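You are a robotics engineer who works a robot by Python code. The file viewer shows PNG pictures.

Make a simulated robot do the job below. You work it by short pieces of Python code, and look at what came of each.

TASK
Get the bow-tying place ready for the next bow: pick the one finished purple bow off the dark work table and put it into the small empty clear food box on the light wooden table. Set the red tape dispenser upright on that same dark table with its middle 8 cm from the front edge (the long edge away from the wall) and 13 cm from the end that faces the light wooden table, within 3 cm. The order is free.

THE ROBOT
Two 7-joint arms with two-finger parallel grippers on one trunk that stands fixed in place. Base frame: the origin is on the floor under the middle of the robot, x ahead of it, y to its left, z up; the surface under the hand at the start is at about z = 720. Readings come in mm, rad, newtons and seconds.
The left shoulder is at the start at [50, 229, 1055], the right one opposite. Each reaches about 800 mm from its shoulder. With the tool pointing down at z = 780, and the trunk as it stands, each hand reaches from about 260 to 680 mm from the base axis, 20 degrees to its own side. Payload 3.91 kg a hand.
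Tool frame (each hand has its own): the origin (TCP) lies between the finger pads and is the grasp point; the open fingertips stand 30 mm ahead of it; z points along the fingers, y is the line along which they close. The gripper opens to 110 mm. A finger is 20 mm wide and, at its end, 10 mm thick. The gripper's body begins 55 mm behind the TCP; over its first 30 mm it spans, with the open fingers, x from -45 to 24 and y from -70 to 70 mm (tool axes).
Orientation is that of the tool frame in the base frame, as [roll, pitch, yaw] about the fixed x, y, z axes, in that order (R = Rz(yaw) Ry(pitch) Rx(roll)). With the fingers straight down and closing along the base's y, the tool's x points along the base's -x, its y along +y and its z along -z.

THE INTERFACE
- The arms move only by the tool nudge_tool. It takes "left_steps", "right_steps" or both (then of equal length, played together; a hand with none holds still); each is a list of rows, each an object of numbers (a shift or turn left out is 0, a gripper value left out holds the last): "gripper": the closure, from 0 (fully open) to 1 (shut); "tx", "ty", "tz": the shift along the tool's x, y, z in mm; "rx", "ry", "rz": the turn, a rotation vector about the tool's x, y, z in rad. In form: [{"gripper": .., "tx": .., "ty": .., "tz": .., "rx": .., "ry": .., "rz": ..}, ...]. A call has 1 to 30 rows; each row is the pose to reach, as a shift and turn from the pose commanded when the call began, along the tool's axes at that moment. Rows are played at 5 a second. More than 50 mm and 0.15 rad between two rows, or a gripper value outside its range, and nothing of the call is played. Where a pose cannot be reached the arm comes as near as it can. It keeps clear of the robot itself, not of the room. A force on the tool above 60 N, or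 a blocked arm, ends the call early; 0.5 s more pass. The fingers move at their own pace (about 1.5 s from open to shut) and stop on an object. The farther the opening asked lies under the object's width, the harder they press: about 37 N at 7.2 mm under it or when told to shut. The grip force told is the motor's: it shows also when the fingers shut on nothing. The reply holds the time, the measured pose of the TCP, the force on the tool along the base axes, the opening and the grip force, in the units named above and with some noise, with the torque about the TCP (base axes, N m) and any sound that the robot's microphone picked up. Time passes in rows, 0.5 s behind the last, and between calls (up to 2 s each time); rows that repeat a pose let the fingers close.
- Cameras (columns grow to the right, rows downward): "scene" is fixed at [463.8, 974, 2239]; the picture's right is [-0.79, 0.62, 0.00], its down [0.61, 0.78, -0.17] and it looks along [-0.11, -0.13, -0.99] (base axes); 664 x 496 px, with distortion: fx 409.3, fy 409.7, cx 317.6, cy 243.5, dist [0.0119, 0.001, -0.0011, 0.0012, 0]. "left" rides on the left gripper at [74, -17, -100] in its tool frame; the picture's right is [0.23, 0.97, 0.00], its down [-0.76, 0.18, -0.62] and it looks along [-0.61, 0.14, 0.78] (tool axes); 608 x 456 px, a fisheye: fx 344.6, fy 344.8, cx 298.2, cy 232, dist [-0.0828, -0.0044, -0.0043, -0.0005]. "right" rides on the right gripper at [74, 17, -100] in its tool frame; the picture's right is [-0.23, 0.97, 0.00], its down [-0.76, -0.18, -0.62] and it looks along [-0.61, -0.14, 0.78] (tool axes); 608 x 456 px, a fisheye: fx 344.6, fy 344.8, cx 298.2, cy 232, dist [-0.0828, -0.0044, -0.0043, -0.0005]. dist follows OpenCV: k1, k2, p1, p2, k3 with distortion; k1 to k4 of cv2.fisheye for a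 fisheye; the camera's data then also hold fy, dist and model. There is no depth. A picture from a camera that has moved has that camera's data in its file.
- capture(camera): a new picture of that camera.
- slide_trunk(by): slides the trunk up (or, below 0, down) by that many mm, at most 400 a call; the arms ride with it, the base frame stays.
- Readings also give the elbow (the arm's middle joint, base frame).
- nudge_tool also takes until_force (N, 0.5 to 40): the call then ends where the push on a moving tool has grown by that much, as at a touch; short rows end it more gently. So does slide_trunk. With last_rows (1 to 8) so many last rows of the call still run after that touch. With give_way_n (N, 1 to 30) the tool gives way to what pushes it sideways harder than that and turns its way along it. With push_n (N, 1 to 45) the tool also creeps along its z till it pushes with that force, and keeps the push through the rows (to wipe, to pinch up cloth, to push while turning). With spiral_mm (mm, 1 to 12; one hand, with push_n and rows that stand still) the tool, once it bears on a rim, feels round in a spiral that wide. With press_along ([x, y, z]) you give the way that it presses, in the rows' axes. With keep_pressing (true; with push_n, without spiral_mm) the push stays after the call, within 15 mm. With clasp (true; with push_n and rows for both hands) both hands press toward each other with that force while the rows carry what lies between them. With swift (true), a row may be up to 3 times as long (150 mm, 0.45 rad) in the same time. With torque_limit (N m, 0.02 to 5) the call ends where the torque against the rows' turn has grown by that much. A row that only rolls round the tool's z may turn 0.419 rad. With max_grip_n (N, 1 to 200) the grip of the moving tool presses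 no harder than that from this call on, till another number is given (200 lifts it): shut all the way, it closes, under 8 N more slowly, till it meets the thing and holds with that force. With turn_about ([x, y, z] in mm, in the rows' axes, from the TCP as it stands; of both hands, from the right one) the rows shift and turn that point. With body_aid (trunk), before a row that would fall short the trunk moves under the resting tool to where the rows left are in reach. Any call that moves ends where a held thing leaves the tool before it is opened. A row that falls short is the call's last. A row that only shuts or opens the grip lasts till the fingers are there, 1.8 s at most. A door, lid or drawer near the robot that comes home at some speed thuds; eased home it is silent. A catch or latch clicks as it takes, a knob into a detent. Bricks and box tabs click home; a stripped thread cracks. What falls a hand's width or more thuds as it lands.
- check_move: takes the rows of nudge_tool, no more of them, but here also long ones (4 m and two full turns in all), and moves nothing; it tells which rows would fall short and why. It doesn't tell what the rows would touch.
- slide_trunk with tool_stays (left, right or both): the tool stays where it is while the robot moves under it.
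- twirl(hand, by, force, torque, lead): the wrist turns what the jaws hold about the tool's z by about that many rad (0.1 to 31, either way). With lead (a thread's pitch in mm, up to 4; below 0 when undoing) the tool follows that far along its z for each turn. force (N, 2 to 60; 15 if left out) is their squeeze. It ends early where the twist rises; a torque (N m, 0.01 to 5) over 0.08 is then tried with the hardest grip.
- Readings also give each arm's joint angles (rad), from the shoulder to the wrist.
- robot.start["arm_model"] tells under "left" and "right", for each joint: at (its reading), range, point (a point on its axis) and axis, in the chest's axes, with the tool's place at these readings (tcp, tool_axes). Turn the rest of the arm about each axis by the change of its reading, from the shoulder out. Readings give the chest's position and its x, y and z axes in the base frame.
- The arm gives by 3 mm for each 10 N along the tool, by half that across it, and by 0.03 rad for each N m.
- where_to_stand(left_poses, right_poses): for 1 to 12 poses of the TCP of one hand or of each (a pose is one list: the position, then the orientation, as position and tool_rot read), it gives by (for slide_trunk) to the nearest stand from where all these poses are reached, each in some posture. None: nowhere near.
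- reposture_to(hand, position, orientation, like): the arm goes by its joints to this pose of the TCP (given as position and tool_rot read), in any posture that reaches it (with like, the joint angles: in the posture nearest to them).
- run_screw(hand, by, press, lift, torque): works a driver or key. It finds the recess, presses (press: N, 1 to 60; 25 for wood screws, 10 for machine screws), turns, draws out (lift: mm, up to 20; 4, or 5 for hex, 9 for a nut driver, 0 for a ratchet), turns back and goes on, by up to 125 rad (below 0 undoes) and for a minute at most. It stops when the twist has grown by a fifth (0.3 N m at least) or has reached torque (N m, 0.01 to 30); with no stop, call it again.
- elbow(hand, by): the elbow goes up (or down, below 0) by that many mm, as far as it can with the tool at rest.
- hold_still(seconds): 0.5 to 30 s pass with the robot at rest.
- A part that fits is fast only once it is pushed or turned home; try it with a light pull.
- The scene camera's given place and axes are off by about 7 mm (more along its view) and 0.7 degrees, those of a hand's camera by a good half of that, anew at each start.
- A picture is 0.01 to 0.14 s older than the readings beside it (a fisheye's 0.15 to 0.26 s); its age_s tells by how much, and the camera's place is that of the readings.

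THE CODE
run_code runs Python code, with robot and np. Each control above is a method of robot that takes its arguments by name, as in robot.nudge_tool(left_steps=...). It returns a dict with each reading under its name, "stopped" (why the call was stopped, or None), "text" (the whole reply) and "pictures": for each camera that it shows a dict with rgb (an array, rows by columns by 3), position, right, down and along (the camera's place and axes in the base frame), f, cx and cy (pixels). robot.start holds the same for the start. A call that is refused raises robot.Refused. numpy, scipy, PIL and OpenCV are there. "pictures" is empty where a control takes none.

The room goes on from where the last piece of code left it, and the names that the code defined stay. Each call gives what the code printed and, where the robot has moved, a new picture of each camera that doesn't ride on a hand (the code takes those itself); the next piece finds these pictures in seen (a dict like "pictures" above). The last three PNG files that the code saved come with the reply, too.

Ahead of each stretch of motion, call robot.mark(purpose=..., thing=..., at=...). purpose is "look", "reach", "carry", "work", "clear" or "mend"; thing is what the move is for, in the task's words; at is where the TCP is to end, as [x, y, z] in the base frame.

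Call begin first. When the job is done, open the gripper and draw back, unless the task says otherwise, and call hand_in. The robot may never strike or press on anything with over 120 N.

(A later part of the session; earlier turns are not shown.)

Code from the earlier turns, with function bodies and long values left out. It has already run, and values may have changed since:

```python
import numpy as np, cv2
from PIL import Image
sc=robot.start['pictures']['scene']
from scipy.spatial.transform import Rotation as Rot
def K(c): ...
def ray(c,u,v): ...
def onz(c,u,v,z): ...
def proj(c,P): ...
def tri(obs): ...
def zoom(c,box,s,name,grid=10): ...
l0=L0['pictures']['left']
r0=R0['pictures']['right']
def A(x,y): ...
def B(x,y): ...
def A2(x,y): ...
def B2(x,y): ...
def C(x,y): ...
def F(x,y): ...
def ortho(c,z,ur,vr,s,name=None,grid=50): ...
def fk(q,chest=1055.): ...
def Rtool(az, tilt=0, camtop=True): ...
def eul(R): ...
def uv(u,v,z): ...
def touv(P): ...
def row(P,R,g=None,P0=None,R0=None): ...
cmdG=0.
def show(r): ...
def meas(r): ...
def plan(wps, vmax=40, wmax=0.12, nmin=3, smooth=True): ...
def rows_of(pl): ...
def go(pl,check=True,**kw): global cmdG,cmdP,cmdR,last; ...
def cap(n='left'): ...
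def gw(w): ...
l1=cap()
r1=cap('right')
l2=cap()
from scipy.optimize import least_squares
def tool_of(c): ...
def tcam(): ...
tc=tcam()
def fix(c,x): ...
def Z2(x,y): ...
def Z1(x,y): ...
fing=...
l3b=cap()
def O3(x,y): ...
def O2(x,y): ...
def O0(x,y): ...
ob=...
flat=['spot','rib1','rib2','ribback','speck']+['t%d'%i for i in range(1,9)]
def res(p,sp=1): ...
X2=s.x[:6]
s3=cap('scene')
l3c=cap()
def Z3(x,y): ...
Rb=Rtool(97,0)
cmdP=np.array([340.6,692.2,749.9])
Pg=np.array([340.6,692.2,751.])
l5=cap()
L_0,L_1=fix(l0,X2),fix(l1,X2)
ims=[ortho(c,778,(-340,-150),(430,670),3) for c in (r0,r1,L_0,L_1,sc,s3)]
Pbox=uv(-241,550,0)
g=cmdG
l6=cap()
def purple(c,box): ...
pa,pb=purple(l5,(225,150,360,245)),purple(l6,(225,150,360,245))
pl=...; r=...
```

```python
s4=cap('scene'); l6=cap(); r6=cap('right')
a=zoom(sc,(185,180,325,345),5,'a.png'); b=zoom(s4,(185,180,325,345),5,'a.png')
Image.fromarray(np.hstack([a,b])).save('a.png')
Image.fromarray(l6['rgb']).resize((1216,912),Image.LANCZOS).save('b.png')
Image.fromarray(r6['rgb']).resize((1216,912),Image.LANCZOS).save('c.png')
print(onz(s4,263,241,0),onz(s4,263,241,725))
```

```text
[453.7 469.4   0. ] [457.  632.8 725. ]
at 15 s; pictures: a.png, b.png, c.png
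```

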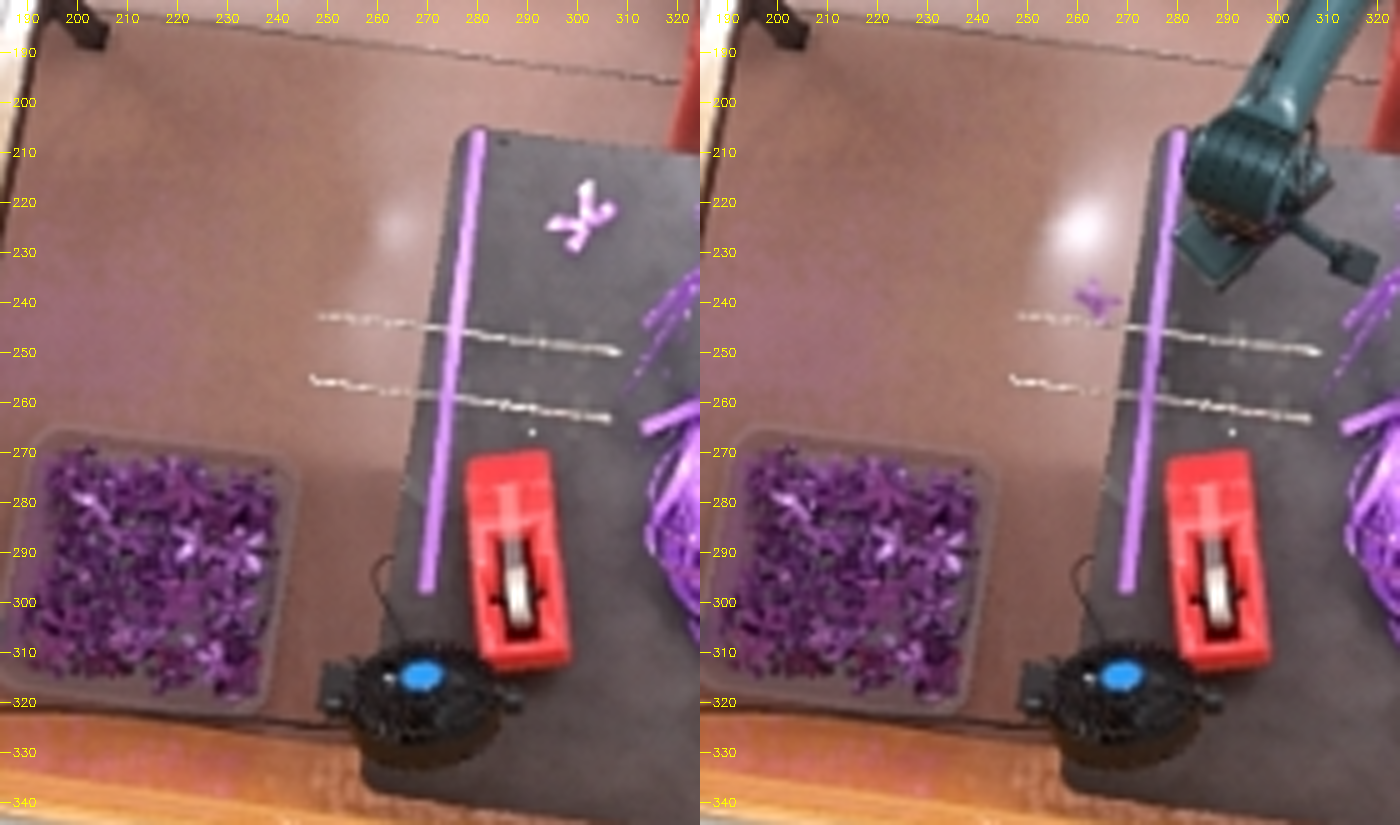

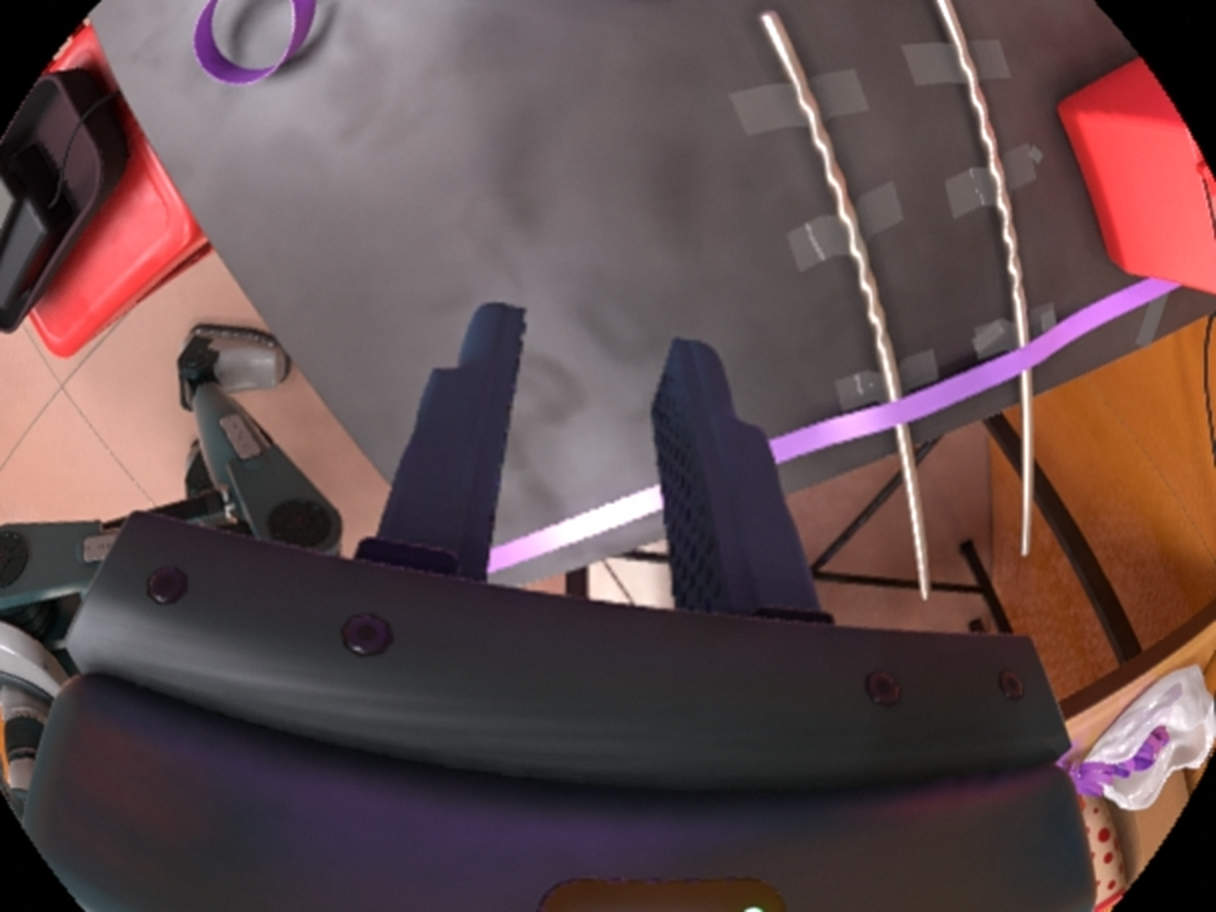

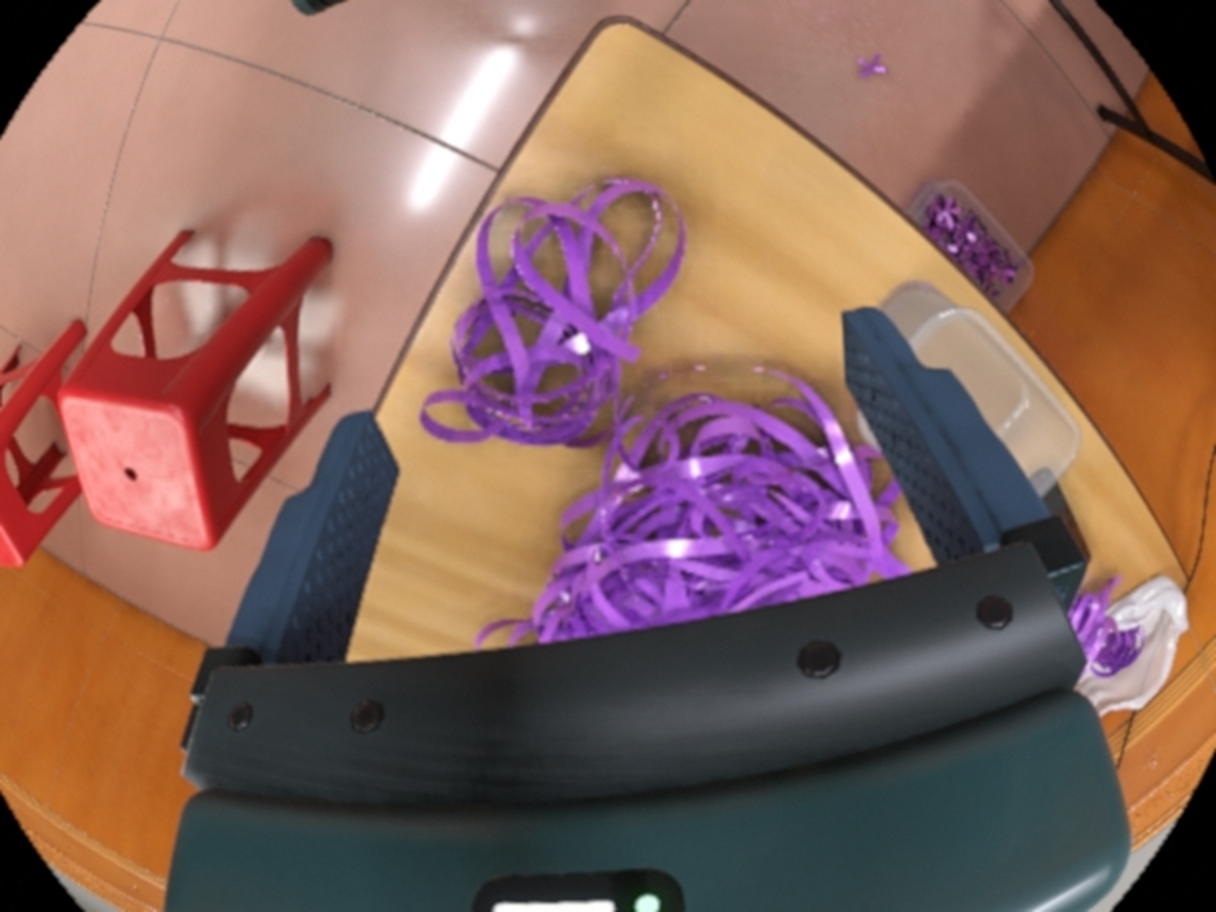

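```python
zoom(s4,(250,227,278,253),24,'a.png',5); zoom(r6,(420,20,452,48),24,'b.png',5)
print('bow',tri([(s4,263.7,239.5),(r6,*F(872,67))]),onz(s4,263.7,239.5,5),onz(r6,*F(872,67),5))
print('dark leg foot',tri([(L_0,*F(778,33)),(L_1,*F(808,38))]),onz(L_0,*F(778,33),10),onz(L_1,*F(808,38),10))
print(last['trunk travel left (down, up)'] if 'trunk travel left (down, up)' in last else None)
for xy in [(460,475),(300,400),(250,380),(220,380),(200,370),(170,380),(150,350),(120,380),(200,330)]:
    rad=np.hypot(xy[0]-50,xy[1]-229); az=np.degrees(np.arctan2(xy[1]-229,xy[0]-50))
    out=[]
    for tilt in (0,10,30):
        R=Rtool(az,tilt); P=np.array([*xy,1.])-30*R[:,2]
        w=robot.where_to_stand(left_poses=[list(map(float,P))+eul(R)])['text']
        c=robot.check_move(left_steps=[row(np.array([400,400,800.]),Rtool(90,0)),row(P,R)])['text']
        print(xy,round(rad),tilt,w,'|',c[:330].replace('\n',' / '))
```

```text
bow (array([457.5, 464.5,   9.4]), [12.1, 12.1]) [445.6 466.2   5. ] [469.9 463.9   5. ]
dark leg foot (array([259.4, 731.7,  46.9]), [0.1, 0.1]) [257.5 741.5  10. ] [257.  743.2  10. ]
[-113.0, 390.0]
(460, 475) 478 0 by: None | left hand would fall short: row 2 (row 2: the arm is stretched; short by 259.0 mm and 0.332 rad; no clear posture reaches the last pose from here; with body_aid the robot looks for a place from which the rows are in reach)
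(460, 475) 478 10 by: None | left hand would fall short: row 2 (row 2: the arm is stretched; short by 236.0 mm and 0.314 rad; no clear posture reaches the last pose from here; with body_aid the robot looks for a place from which the rows are in reach)
(460, 475) 478 30 by: None | left hand would fall short: row 2 (row 2: the arm is stretched; short by 207.0 mm and 0.297 rad; no clear posture reaches the last pose from here; with body_aid the robot looks for a place from which the rows are in reach)
(300, 400) 303 0 by: None | left hand would fall short: row 2 (row 2: the arm is stretched; short by 152.0 mm and 0.175 rad; no clear posture reaches the last pose from here; with body_aid the robot looks for a place from which the rows are in reach)
(300, 400) 303 10 by: None | left hand would fall short: row 2 (row 2: the arm is stretched; short by 138.0 mm and 0.175 rad; no clear posture reaches the last pose from here; with body_aid the robot looks for a place from which the rows are in reach)
(300, 400) 303 30 by: None | left hand would fall short: row 2 (row 2: the arm is stretched; short by 127.0 mm and 0.175 rad; no clear posture reaches the last pose from here; with body_aid the robot looks for a place from which the rows are in reach)
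(250, 380) 251 0 by: None | left hand would fall short: row 2 (row 2: the arm is stretched; short by 128.0 mm and 0.157 rad; no clear posture reaches the last pose from here; with body_aid the robot looks for a place from which the rows are in reach)
(250, 380) 251 10 by: None | left hand would fall short: row 2 (row 2: the arm is stretched; short by 117.0 mm and 0.14 rad; no clear posture reaches the last pose from here; with body_aid the robot looks for a place from which the rows are in reach)
(250, 380) 251 30 by: None | left hand would fall short: row 2 (row 2: the arm is stretched; short by 112.0 mm and 0.157 rad; no clear posture reaches the last pose from here; with body_aid the robot looks for a place from which the rows are in reach)
(220, 380) 227 0 by: None | left hand would fall short: row 2 (row 2: the arm is stretched; short by 118.0 mm and 0.122 rad; no clear posture reaches the last pose from here; with body_aid the robot looks for a place from which the rows are in reach)
(220, 380) 227 10 by: None | left hand would fall short: row 2 (row 2: the arm is stretched; short by 107.0 mm and 0.105 rad; the last pose is in reach with the trunk moved by -100.0 mm; with body_aid the robot looks for a place from which the rows are in reach)
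(220, 380) 227 30 by: None | left hand would fall short: row 2 (row 2: the arm is stretched; short by 107.0 mm and 0.122 rad; no clear posture reaches the last pose from here; with body_aid the robot looks for a place from which the rows are in reach)
(200, 370) 206 0 by: None | left hand would fall short: row 2 (row 2: the arm is stretched; short by 109.0 mm and 0.122 rad; the last pose is in reach with the trunk moved by -100.0 mm; with body_aid the robot looks for a place from which the rows are in reach)
(200, 370) 206 10 by: None | left hand would fall short: row 2 (row 2: the arm is stretched; short by 97.0 mm and 0.105 rad; the last pose is in reach with the trunk moved by -100.0 mm; with body_aid the robot looks for a place from which the rows are in reach)
(200, 370) 206 30 by: None | left hand would fall short: row 2 (row 2: the arm is stretched; short by 103.0 mm and 0.122 rad; no clear posture reaches the last pose from here; with body_aid the robot looks for a place from which the rows are in reach)
(170, 380) 193 0 by: None | left hand would fall short: row 2 (row 2: the arm is stretched; short by 103.0 mm and 0.087 rad; the last pose is in reach with the trunk moved by -100.0 mm; with body_aid the robot looks for a place from which the rows are in reach)
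(170, 380) 193 10 by: None | left hand would fall short: row 2 (row 2: the arm is stretched; short by 94.0 mm and 0.07 rad; the last pose is in reach with the trunk moved by -100.0 mm; with body_aid the robot looks for a place from which the rows are in reach)
(170, 380) 193 30 by: None | left hand would fall short: row 2 (row 2: the arm is stretched; short by 104.0 mm and 0.122 rad; no clear posture reaches the last pose from here; with body_aid the robot looks for a place from which the rows are in reach)
(150, 350) 157 0 by: None | left hand would fall short: row 2 (row 2: the arm is stretched; short by 93.0 mm and 0.07 rad; the last pose is in reach with the trunk moved by -100.0 mm; with body_aid the robot looks for a place from which the rows are in reach)
(150, 350) 157 10 by: None | left hand would fall short: row 2 (row 2: the arm is stretched; short by 87.0 mm and 0.07 rad; the last pose is in reach with the trunk moved by -100.0 mm; with body_aid the robot looks for a place from which the rows are in reach)
(150, 350) 157 30 by: None | left hand would fall short: row 2 (row 2: the arm would meet the robot's body; short by 192.0 mm and 0.209 rad; no clear posture reaches the last pose from here; with body_aid the robot looks for a place from which the rows are in reach)
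(120, 380) 166 0 by: None | left hand would fall short: row 2 (row 2: the arm is stretched; short by 94.0 mm and 0.035 rad; the last pose is in reach with the trunk moved by -100.0 mm; with body_aid the robot looks for a place from which the rows are in reach)
(120, 380) 166 10 by: None | left hand would fall short: row 2 (row 2: the arm is stretched; short by 90.0 mm and 0.052 rad; the last pose is in reach with the trunk moved by -100.0 mm; with body_aid the robot looks for a place from which the rows are in reach)
(120, 380) 166 30 by: None | left hand would fall short: row 2 (row 2: the arm would meet the robot's body; short by 164.0 mm and 0.14 rad; no clear posture reaches the last pose from here; with body_aid the robot looks for a place from which the rows are in reach)
(200, 330) 181 0 by: None | left hand would fall short: row 2 (row 2: the arm is stretched; short by 99.0 mm and 0.14 rad; the last pose is in reach with the trunk moved by -100.0 mm; with body_aid the robot looks for a place from which the rows are in reach)
(200, 330) 181 10 by: None | left hand would fall short: row 2 (row 2: the arm is stretched; short by 93.0 mm and 0.122 rad; the last pose is in reach with the trunk moved by -100.0 mm; with body_aid the robot looks for a place from which the rows are in reach)
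(200, 330) 181 30 by: None | left hand would fall short: row 2 (row 2: the arm would meet the robot's body; short by 159.0 mm and 0.209 rad; no clear posture reaches the last pose from here; with body_aid the robot looks for a place from which the rows are in reach)
at 15 s; pictures: scene, a.png, b.png
```

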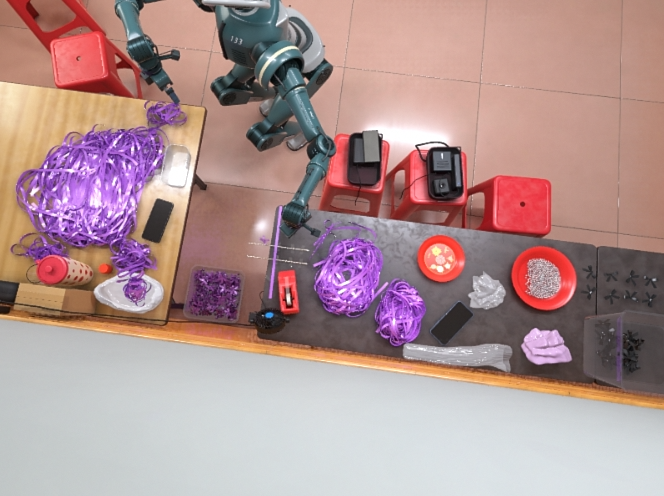

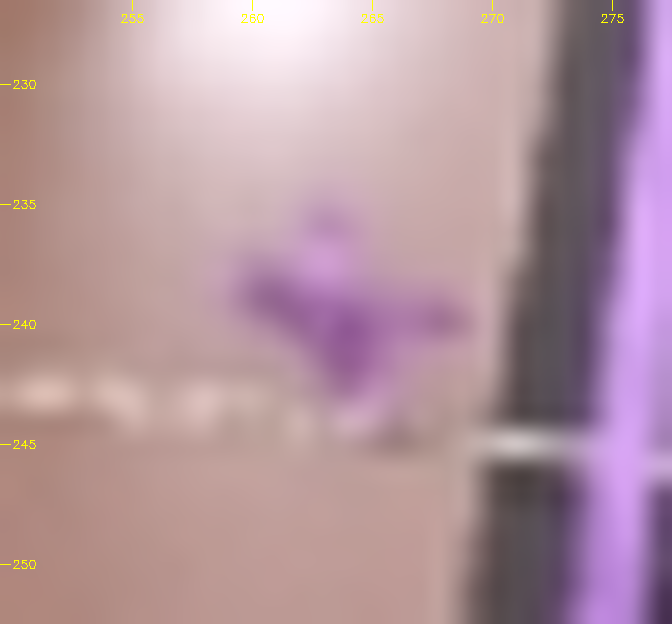

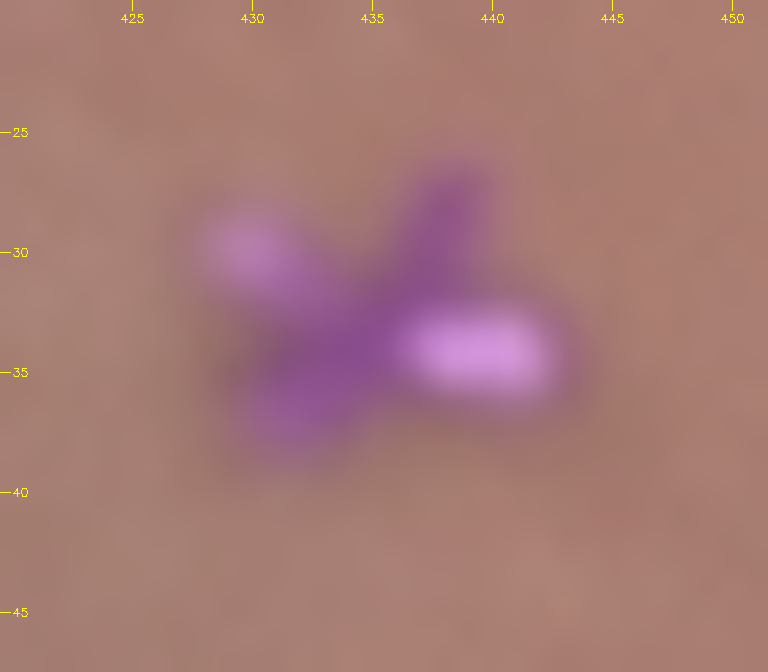

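```python
a=zoom(l0,(460,150,550,255),8,'a.png'); b=zoom(l1,(510,215,600,320),8,'a.png')
Image.fromarray(np.hstack([a,b])).save('a.png')
a=zoom(l3c,(548,70,608,205),7,'b.png'); b=zoom(l6,(518,20,608,155),7,'b.png')
Image.fromarray(np.hstack([a,b])).save('b.png')
ss=np.mean([cap('scene')['rgb'].astype(float) for _ in range(4)],0).astype(np.uint8); s5=dict(s4); s5['rgb']=ss
zoom(s5,(265,260,312,322),16,'c.png',5);
```

```text
at 15 s; pictures: a.png, b.png, c.png
```

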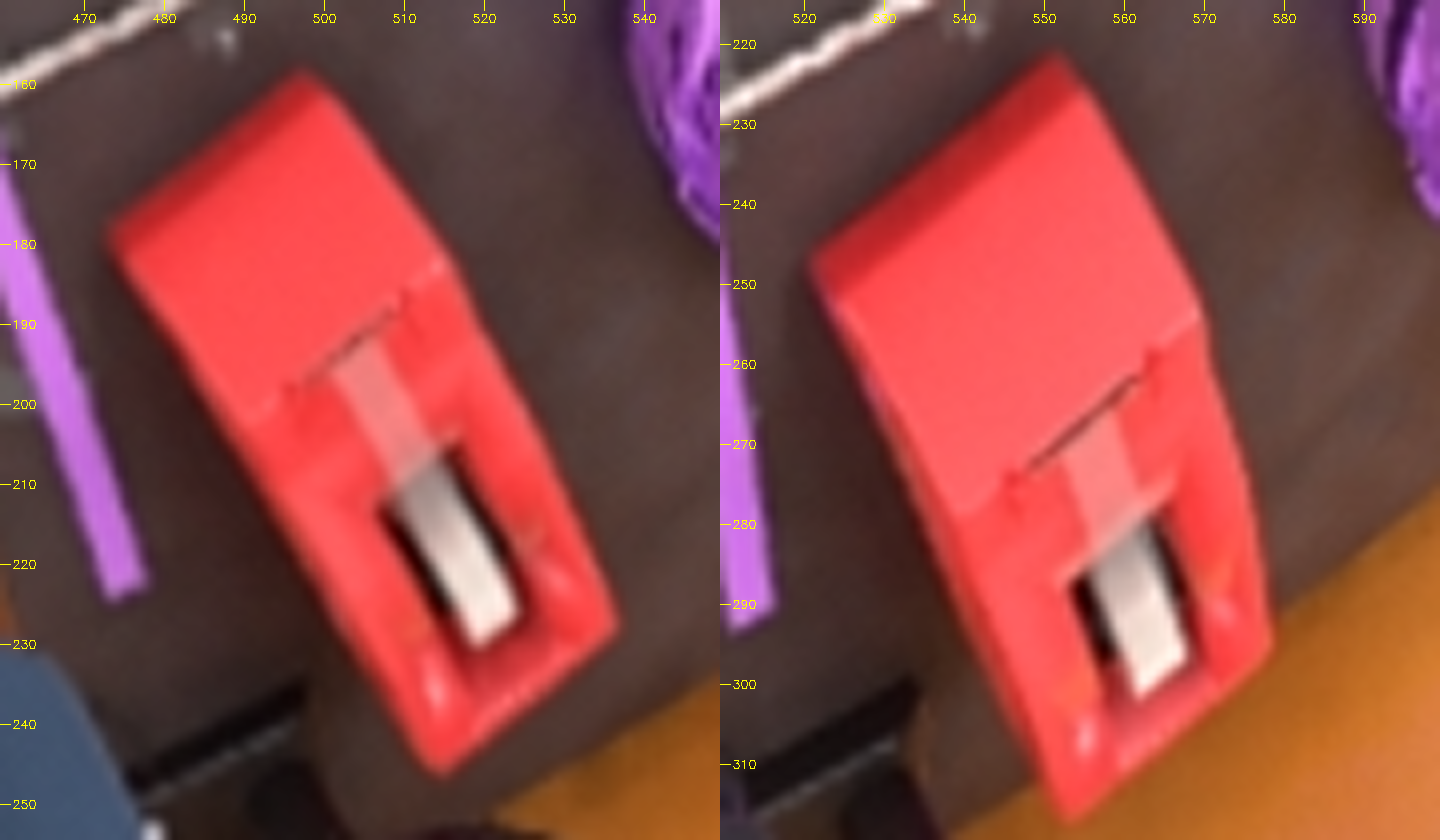

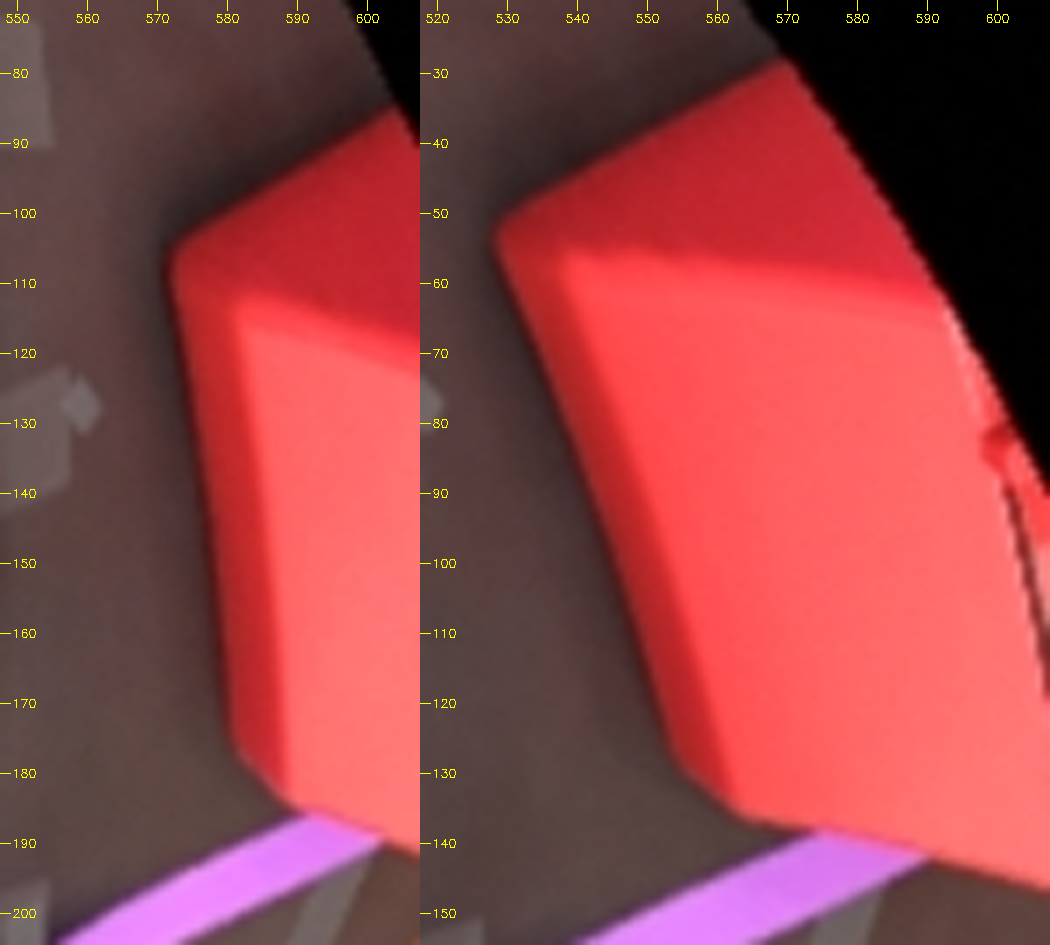

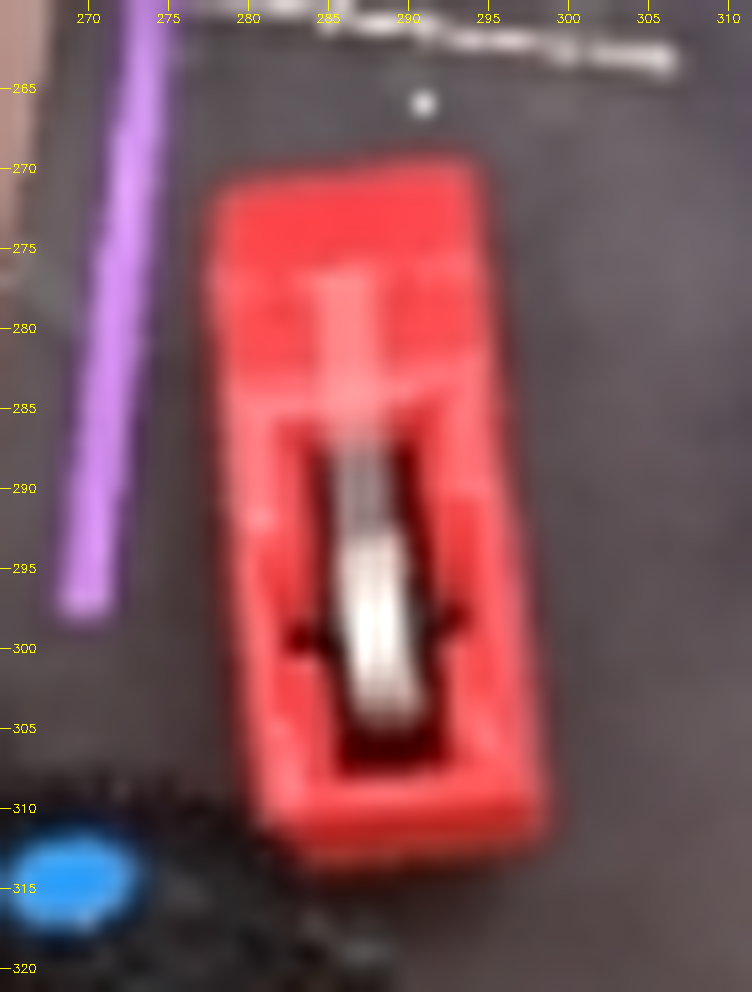

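```python
def Da(x,y): return (460+x/8-.5,150+y/8-.5)
def Db(x,y): return (510+(x-720)/8-.5,215+y/8-.5)
def Dc(x,y): return (548+x/7-.5,70+y/7-.5)
def Dd(x,y): return (518+(x-420)/7-.5,20+y/7-.5)
def Ds(x,y): return (265+x/16-.5,260+y/16-.5)
cams={'l0':l0,'l1':l1,'l2':l2,'l3':l3b,'l6':l6,'s':sc,'r0':r0,'r6':r6}
nm={id(v):k for k,v in cams.items()}
O={k:[(nm[id(c)],u,v) for c,u,v in o] for k,o in ob.items()}
O['spot']+=[('s',*A(405,106))]; O['fan']+=[('s',*A(275,960))]; O['ribback']+=[('s',*A(283,828))]
O['rod1in']+=[('s',*A(594,442)),('l6',*F(766,13))]; O['rod2in']+=[('s',*A(578,548))]; O['speck']+=[('s',*Ds(423,103)),('l6',*F(1035,154)),('l1',*Db(973,25))]
O['knot']+=[('s',*A(535,233))]
O['t1']+=[('l6',*F(788,236))]; O['t2']+=[('l6',*F(801,272))] if False else []
O['t1']=O['t1'][:-1]
O['rod1out']=[('s',*A(108,385)),('l0',*B(55,631)),('l6',*F(926,599))]
O['rod2out']=[('s',*A(96,486)),('l0',*B(108,730)),('l6',*F(1025,555)),('l3',*F(1045,615))]
O['FRb']=[('l0',*Da(304,68)),('l1',*Db(1058,50)),('l3',*Dc(167,255)),('l6',*Dd(493,228))]
O['FLb']=[('l0',*Da(102,230)),('l1',*Db(805,255)),('l3',*Dc(234,755)),('l6',*Dd(678,765))]
O['FRt']=[('l0',*Da(330,92)),('l1',*Db(1088,85)),('l3',*Dc(235,305)),('l6',*Dd(562,258)),('s',*Ds(476,157))]
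O['cutL']=[('l0',*Da(291,390)),('l1',*Db(1013,485))]
O['cutR']=[('l0',*Da(405,300)),('l1',*Db(1152,358)),('l6',*Dd(995,445))]
O['tape']=[('l0',*Da(352,353)),('l1',*Db(1085,425)),('s',*Ds(345,272))]
O['topL']=[('l0',*Da(245,425)),('l1',*Db(960,520)),('s',*Ds(210,283))]
O['topR']=[('l0',*Da(455,257)),('l1',*Db(1205,310)),('s',*Ds(485,260))]
O['BL']=[('l0',*Da(438,778)),('l1',*Db(1070,826)),('s',*Ds(258,822))]
O['BR']=[('l0',*Da(622,630)),('l1',*Db(1274,648)),('s',*Ds(548,795))]
O['bow']=[('s',263.7,239.5),('r6',435.7,33.0)]
O['phone1']=[('s',*A2(308,910)),('l0',*B2(690,597)),('r0',*C(870,845))]
O['phone2']=[('s',*A2(175,871)),('l0',*B2(549,668))]
O['phone3']=[('s',*A2(193,1222)),('l0',*B2(925,917))]
O['rimc1']=[('l0',*B2(262,127)),('r0',*C(410,238))]
O['bin']=[('l0',*F(597,310)),('l1',*F(597,352)),('s',214,295)]
O.pop('bin')
zfix={k:720. for k in flat}; zfix['bow']=6.; zfix['FRb']=721.5; zfix['FLb']=721.5
keys=list(O); lv=['l0','l1','l2','l3','l6']
def rfix(c,x):
    Rc=tool_of(c); d=dict(c); d['position']=c['position']+Rc@x[:3]; Rn=Rc@Rot.from_rotvec(x[3:6]).as_matrix()
    d['right'],d['down'],d['along']=Rn[:,0],Rn[:,1],Rn[:,2]; return d
def build(p):
    C_={}
    for i,n in enumerate(lv): C_[n]=rfix(fix(cams[n],p[:6]),p[22+6*i:28+6*i])
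    C_['s']=rfix(sc,p[6:12]); C_['r0']=rfix(r0,p[12:18]); C_['r6']=rfix(r6,p[12:18]); return C_
N0=22+30
def res(p):
    C_=build(p)
    out=list(p[:3]/3)+list(p[3:6]/.006)+list(p[6:9]/[5,5,10])+list(p[9:12]/.009)+list(p[12:15]/3)+list(p[15:18]/.006)
    out+=list((p[22:N0].reshape(-1,6)/[1,1,1,.003,.003,.003]).ravel())
    for i,k in enumerate(keys):
        Xx=p[N0+3*i:N0+3+3*i]
        for c,u,v in O[k]: out+=list((proj(C_[c],Xx)[0]-[u,v])/(0.5 if c=='s' else 0.8))
        if k in zfix: out.append((Xx[2]-zfix[k])/1.)
    for j,sg,xx,u,v in fing: out+=list((proj(fix(tc,p[:6]),[xx*p[21],sg*p[18+j],30+p[20]])[0]-[u,v])/1.0)
    out+=[p[20]/2.0,(p[21]-1)/.1]
    return np.array(out)
p0=np.r_[np.zeros(18),39,57,0,1,np.zeros(30),np.concatenate([tri([(cams[c],u,v) for c,u,v in O[k]])[0] for k in keys])]
s=least_squares(res,p0,x_scale='jac',loss='soft_l1',max_nfev=30); p=s.x; X3=p[:6]; XS=p[6:12]; XR=p[12:18]
for x in (X3,XS,XR): print(x[:3],np.degrees(x[3:]).round(2).tolist())
print(p[18:22],np.sqrt(np.mean(s.fun**2)))
CC=build(p); PT={k:p[N0+3*i:N0+3+3*i] for i,k in enumerate(keys)}
for k in keys: print(k,PT[k],touv(PT[k]),round(max(np.linalg.norm(proj(CC[c],PT[k])[0]-[u,v]) for c,u,v in O[k]),1))
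```

```text
[-0.8  0.8  0.5] [-0.12, 0.08, 0.66]
[1.4 2.8 4.2] [-0.38, -0.2, -0.18]
[ 0.4 -2.6 -1.8] [0.34, 0.39, 0.16]
[38.6 56.7  0.3  1. ] 0.7141169660847919
spot [325.4 588.5 719.9] [186.1 646.2 719.9] 0.8
rib1 [338.7 568.2 720. ] [162.2 641.3 720. ] 0.2
rib2 [332.3 574.8 720.1] [171.5 641.4 720.1] 0.2
legfoot [546.9  35.1   9.2] [-361.9  411.5    9.2] 0.4
fan [599.9 881.5 848.2] [ 199.2 1047.5  848.2] 0.4
ribback [575.  826.5 720.1] [177.8 991.  720.1] 0.3
rod1in [353.5 773.  724.2] [296.7 796.5 724.2] 0.6
tail1 [290.5 654.4 719.6] [257.4 668.1 719.6] 0.3
tail2 [341.  663.2 721.9] [227.8 710.1 721.9] 0.4
tail1b [301.8 653.6 721. ] [248.7 675.6 721. ] 0.2
tail2b [329.9 659.7 721.7] [233.2 699.8 721.7] 0.4
knot [315.  679.9 724.1] [258.  703.5 724.1] 0.7
rod2in [389.3 808.2 724.2] [296.2 846.8 724.2] 0.2
t1 [391.7 711.5 719.9] [226.2 780.1 719.9] 0.3
t2 [382.8 720.1 720. ] [238.5 779.9 720. ] 0.1
t3 [412.5 738.5 719.8] [230.5 813.9 719.8] 0.3
t4 [404.1 746.9 719.8] [242.4 813.9 719.8] 0.4
t5 [362.9 740.3 720. ] [266.9 780.1 720. ] 0.1
t6 [426.7 746.6 720.1] [226.2 829.7 720.1] 0.3
t7 [418.5 755.3 719.9] [238.2 829.9 719.9] 0.2
t8 [418.2 684.6 720. ] [188.4 779.8 720. ] 0.2
speck [443.5 780.3 719.7] [238.1 865.4 719.7] 0.8
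rod1out [515.3 610.8 723.5] [ 67.5 796.3 723.5] 0.4
rod2out [550.1 646.6 723.5] [ 68.3 846.2 723.5] 0.5
FRb [441.9 799.6 722.4] [253.  877.9 722.4] 0.8
FLb [492.3 769.  721.9] [195.6 891.9 721.9] 0.6
FRt [440.5 799.1 734.4] [253.6 876.5 734.4] 0.4
cutL [491.  792.1 773.4] [212.9 907.3 773.4] 0.3
cutR [464.9 813.7 769.1] [246.6 904.1 769.1] 0.3
tape [479.8 806.1 770.1] [230.7 909.3 770.1] 0.1
topL [503.4 790.  769.2] [202.6 914.5 769.2] 0.5
topR [453.6 822.7 768.1] [261.  902.5 768.1] 0.4
BL [566.1 892.4 780.7] [ 230.8 1031.3  780.7] 0.6
BR [515.6 925.3 779.4] [ 289.7 1018.8  779.4] 0.5
bow [461.9 476.7   5.9] [ 10.5 663.7   5.9] 0.4
phone1 [650.6 316.5 728.9] [-236.2  683.8  728.9] 0.2
phone2 [689.3 264.2 730.9] [-300.6  674.2  730.9] 0.4
phone3 [779.2 405.3 726.3] [-264.4  837.5  726.3] 0.3
rimc1 [480.4 195.1 781.5] [-201.7  477.7  781.5] 0.5
at 15 s; pictures: none, as the robot has not moved
```

```python
R_0,R_6=CC['r0'],CC['r6']; S_=CC['s']
print('bundle top',tri([(R_0,*F(601,222)),(R_6,*F(634,352))]), tri([(R_0,*F(578,231)),(R_6,*F(582,343))]))
print('right fingertips seen from scene / r6', last['right_position'])
DF=np.array([467.1,784.3,720.]); daz=59.4; dax=np.array([np.cos(np.radians(daz)),np.sin(np.radians(daz)),0]); up=np.array([0,0,1.])
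Rd=Rtool(daz,60); tip=DF+36*dax+19*up; Pd=tip-30*Rd[:,2]
Et=Rd.T@(DF+150*dax-Pd); print('grasp',Pd,'edge in tool',Et,np.linalg.norm(Et+[0,0,190]))
def rake(E,az,tilt):
    R=Rtool(az,tilt); return np.array(E,float)-R@Et,R
sh=np.array([50,229,780.])
for rad in (505,515,525):
    E=np.array([50+rad*np.cos(np.radians(31)),229+rad*np.sin(np.radians(31)),2])
    print(rad,[(t,round(np.linalg.norm(rake(E,28,t)[0]-190*rake(E,28,t)[1][:,2]-sh))) for t in (10,15,20,25,30)])
dz=last['chest position'][2]-780
Pre=Pd-60*Rd[:,2]
seq=[(Pre,Rd),(Pd,Rd),(Pd-60*dax+60*up,Rd),(np.array([400,620,830.]),Rtool(48,60)),(np.array([410,460,830.]),Rtool(31,55))]
for E,az,t in (((500,500,550),30,45),((500,495,300),28,30),((495,492,60),26,24),((495,492,2),26,24),((400,455,2),22,5),((300,418,2),22,-10),((200,382,2),22,-15)):
    P,R=rake(E,az,t); seq.append((P+dz*up,R)); print(E,P,P-190*R[:,2],round(np.linalg.norm(P-190*R[:,2]-sh)))
print(robot.check_move(left_steps=[row(*q) for q in seq])['text'])
```

```text
bundle top (array([461.7,  41.3, 807.2]), [5.4, 5.4]) (array([485.2,  17.7, 744.7]), [2.6, 2.6])
right fingertips seen from scene / r6 [413.4, 40.8, 932.1]
grasp [472.2 792.9 754. ] edge in tool [ 40.5   0.  138.2] 330.72168700257237
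505 [(10, 616), (15, 606), (20, 600), (25, 597), (30, 598)]
515 [(10, 623), (15, 613), (20, 606), (25, 603), (30, 603)]
525 [(10, 630), (15, 619), (20, 612), (25, 608), (30, 609)]
(500, 500, 550) [390.5 436.8 619.1] [274.2 369.6 753.4] 266
(500, 495, 300) [408.  446.1 399.4] [324.1 401.5 564. ] 389
(495, 492, 60) [411.2 451.1 169.8] [341.7 417.2 343.4] 558
(495, 492, 2) [411.2 451.1 111.8] [341.7 417.2 285.4] 604
(400, 455, 2) [351.4 435.4 136.2] [336.  429.2 325.4] 573
(300, 418, 2) [285.2 412.  145.2] [315.8 424.4 332.3] 556
(200, 382, 2) [196.9 380.7 146. ] [242.5 399.2 329.5] 519
every row is in reach
at 15 s; pictures: scene
```

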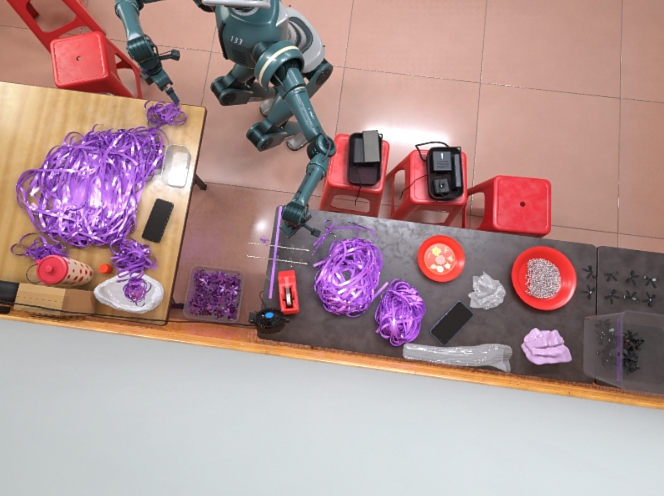

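```python
a=zoom(r0,(225,50,345,170),6,'a.png'); b=zoom(r6,(205,80,355,230),5,'a.png')
for z,col in ((760,(0,255,0)),(790,(255,0,0))):
  for yy in (-20,100):
    for c,im,bx,sc_ in ((R_0,a,(225,50),6),(R_6,b,(205,80),5)):
        q=proj(c,[414,yy,z])[0]; cv2.drawMarker(im,(int((q[0]-bx[0]+.5)*sc_),int((q[1]-bx[1]+.5)*sc_)),col,0,14,2)
a=cv2.copyMakeBorder(a,0,30,0,0,0)
Image.fromarray(np.hstack([a,b])).save('a.png')
ims=[[ortho(c,z,(-400,-190),(230,420),2.2) for c in (R_0,R_6,CC['l0'])] for z in (740,770,800)]
Image.fromarray(np.vstack([np.hstack(i) for i in ims])).save('b.png')
print(touv(np.array([414,-20,0.])),touv(np.array([414,100,0.])))
```

```text
[-306.9  278.6    0. ] [-222.   363.5    0. ]
at 15 s; pictures: a.png, b.png
```

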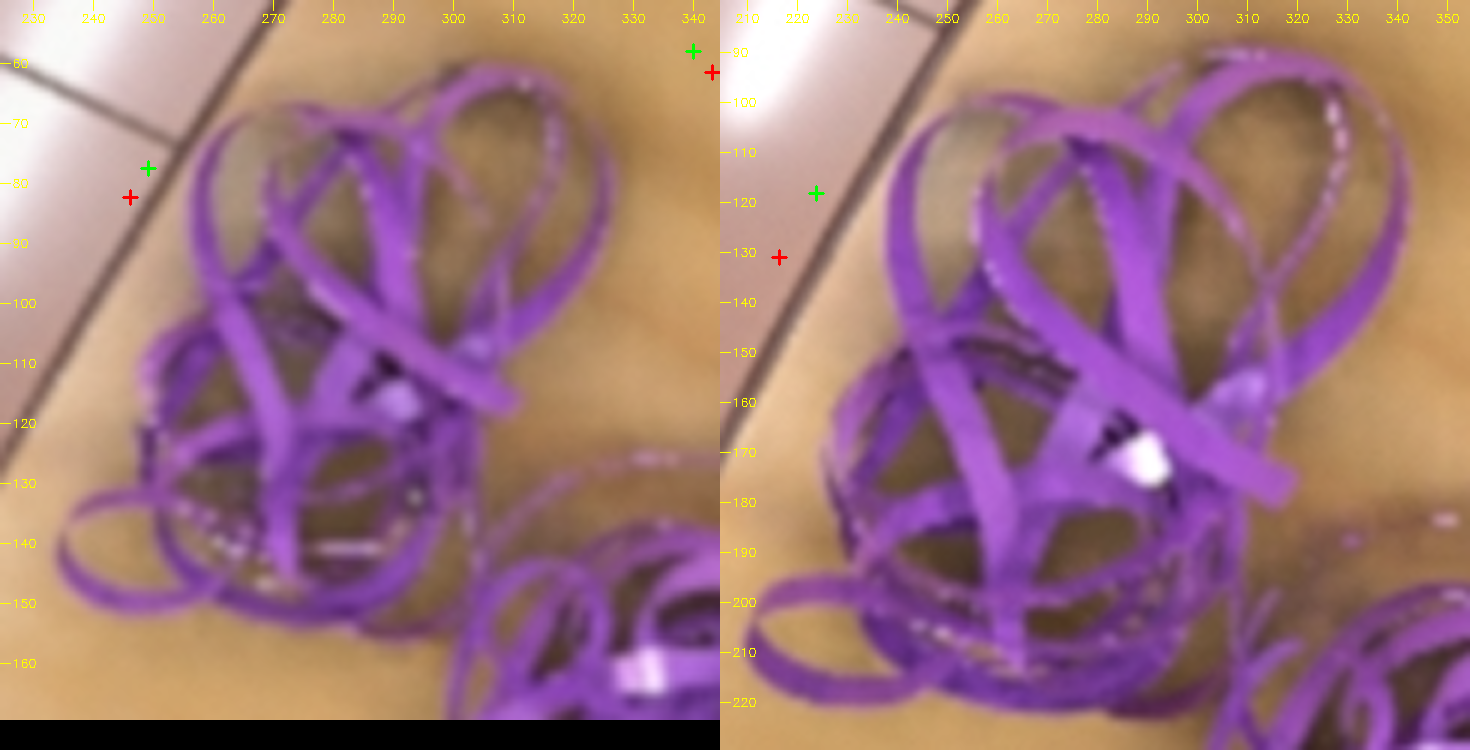

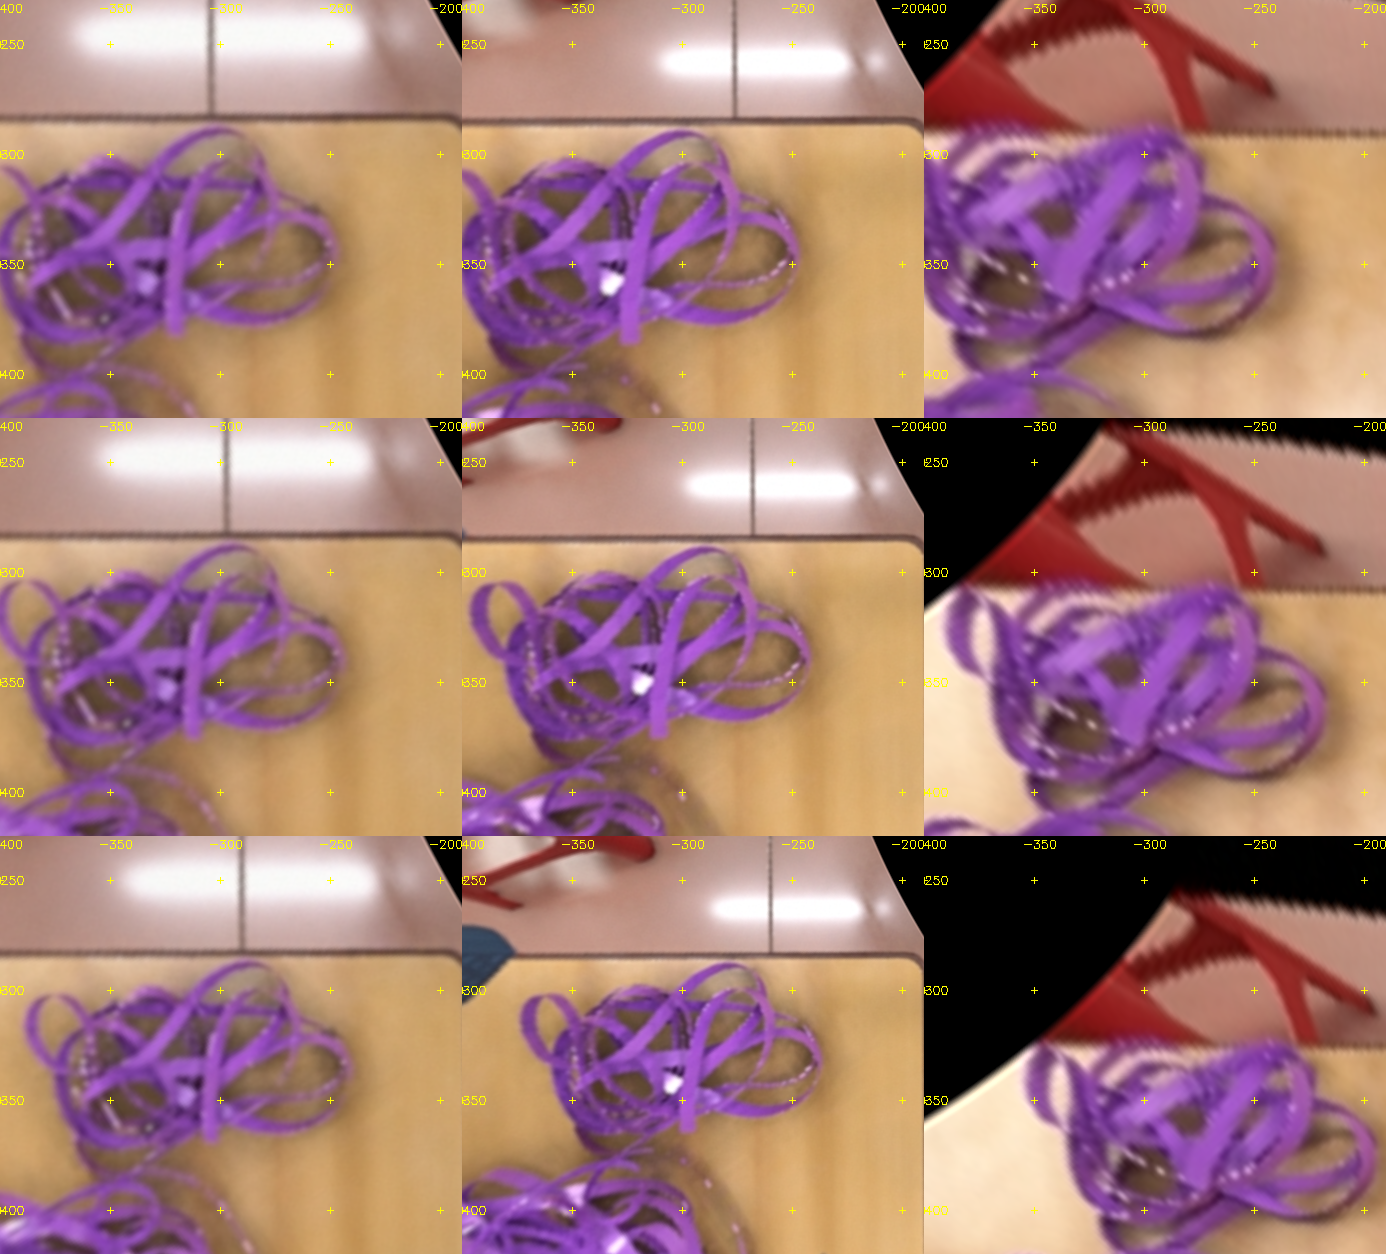

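```python
robot.mark(purpose='mend',thing='red tape dispenser, to draw the fallen purple bow within reach',at=[float(x) for x in Pd])
print(cmdP,cmdG)
pl=plan([(np.array([395,715,800.]),Rtool(76,32),gw(75)),(Pre,Rd,gw(84))],wmax=0.13)
print(len(pl))
r=go(pl,max_grip_n=200)
l8=cap(); L_8=fix(l8,X3)
a=cv2.resize(l8['rgb'],None,fx=2,fy=2,interpolation=cv2.INTER_CUBIC)
for k in ('FRb','FLb','FRt','cutL','cutR','topL','topR','BL','BR','speck','rod1in','rod2in','t6','t7'):
    q=proj(L_8,PT[k])[0]; Q=(int(q[0]*2+1),int(q[1]*2+1)); cv2.drawMarker(a,Q,(0,255,0),0,12,1); cv2.putText(a,k,Q,0,.5,(0,255,0),1)
Image.fromarray(a).save('a.png')
```

```text
[341.7 685.8 786.9] 0.7272727272727273
12
{'stopped': None, 't': 17.8, 'left_position': [446.8, 747.2, 784.8], 'left_tool_rot': [3.132, -1.047, 1.043], 'left_wrist_force': [-1.0, -1.1, 0.0], 'left_torque': [0.01, 0.02, -0.04], 'left_grip_width': 84.0, 'left_grip_force': 0.1, 'left_joint angles': [0.37, 1.569, -0.414, 1.414, 0.625, -0.96, -1.918], 'left_elbow': [67.7, 539.9, 891.7], 'chest position': [-1.2, 0.6, 892.2]}
  > left joints allow a turn about the tool's z of: [1.047, -4.887]
err [ 1.1 -1.   0.8] [-2.6 -4.  -2. ]
at 18 s; pictures: scene, a.png
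```

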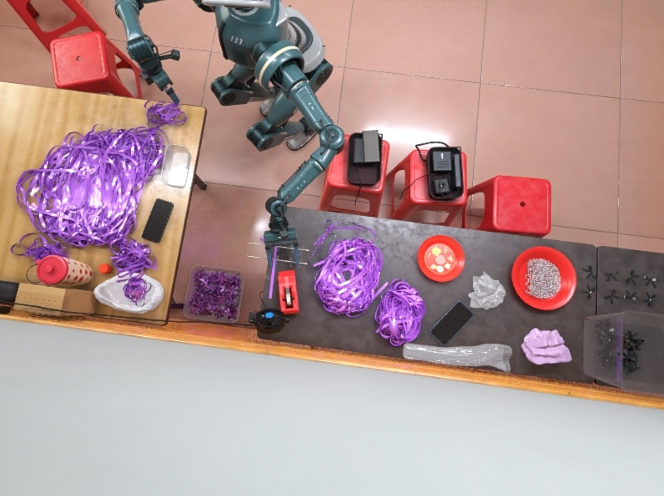

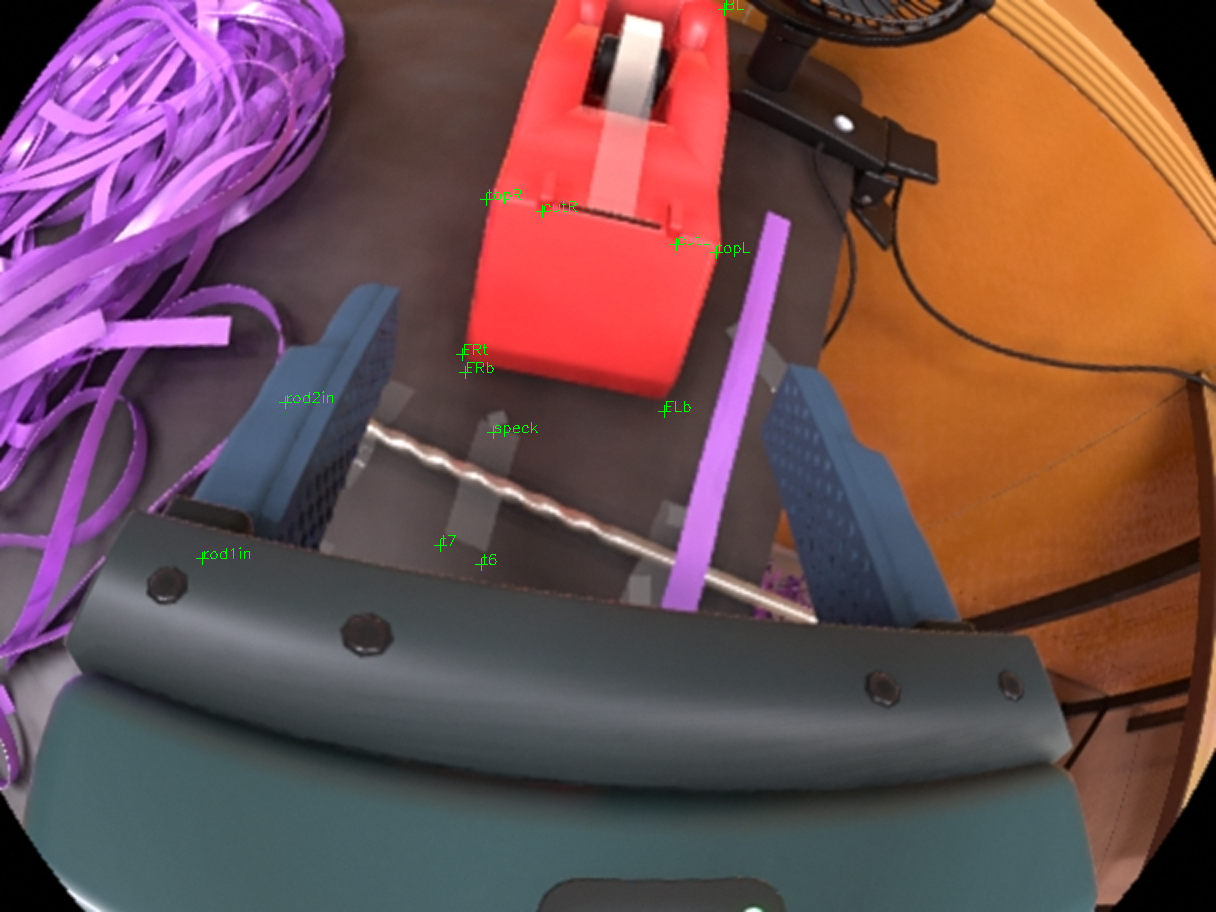

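```python
l8=cap(); L_8=fix(l8,X3)
zoom(l8,(200,0,410,290),4,'a.png')
P8,R8=meas(last)
for k,px in (('FRb',(470,357)),('FLb',(669,398)),('speck',(499,417)),('t7',(447,531)),('t6',(487,549)),('ribback',(780,217))):
    P=onz(L_8,*F(*px),PT[k][2]); print(k,P,P-PT[k])
```

```text
FRb [444.9 803.9 722.4] [3.  4.3 0. ]
FLb [495.7 772.6 721.9] [3.4 3.6 0. ]
speck [446.7 784.3 719.7] [3.2 4.  0. ]
t7 [421.4 758.3 719.9] [3.  3.1 0. ]
t6 [429.6 750.  720.1] [2.9 3.4 0. ]
ribback [577.8 829.9 720.1] [2.8 3.4 0. ]
at 18 s; pictures: a.png
```

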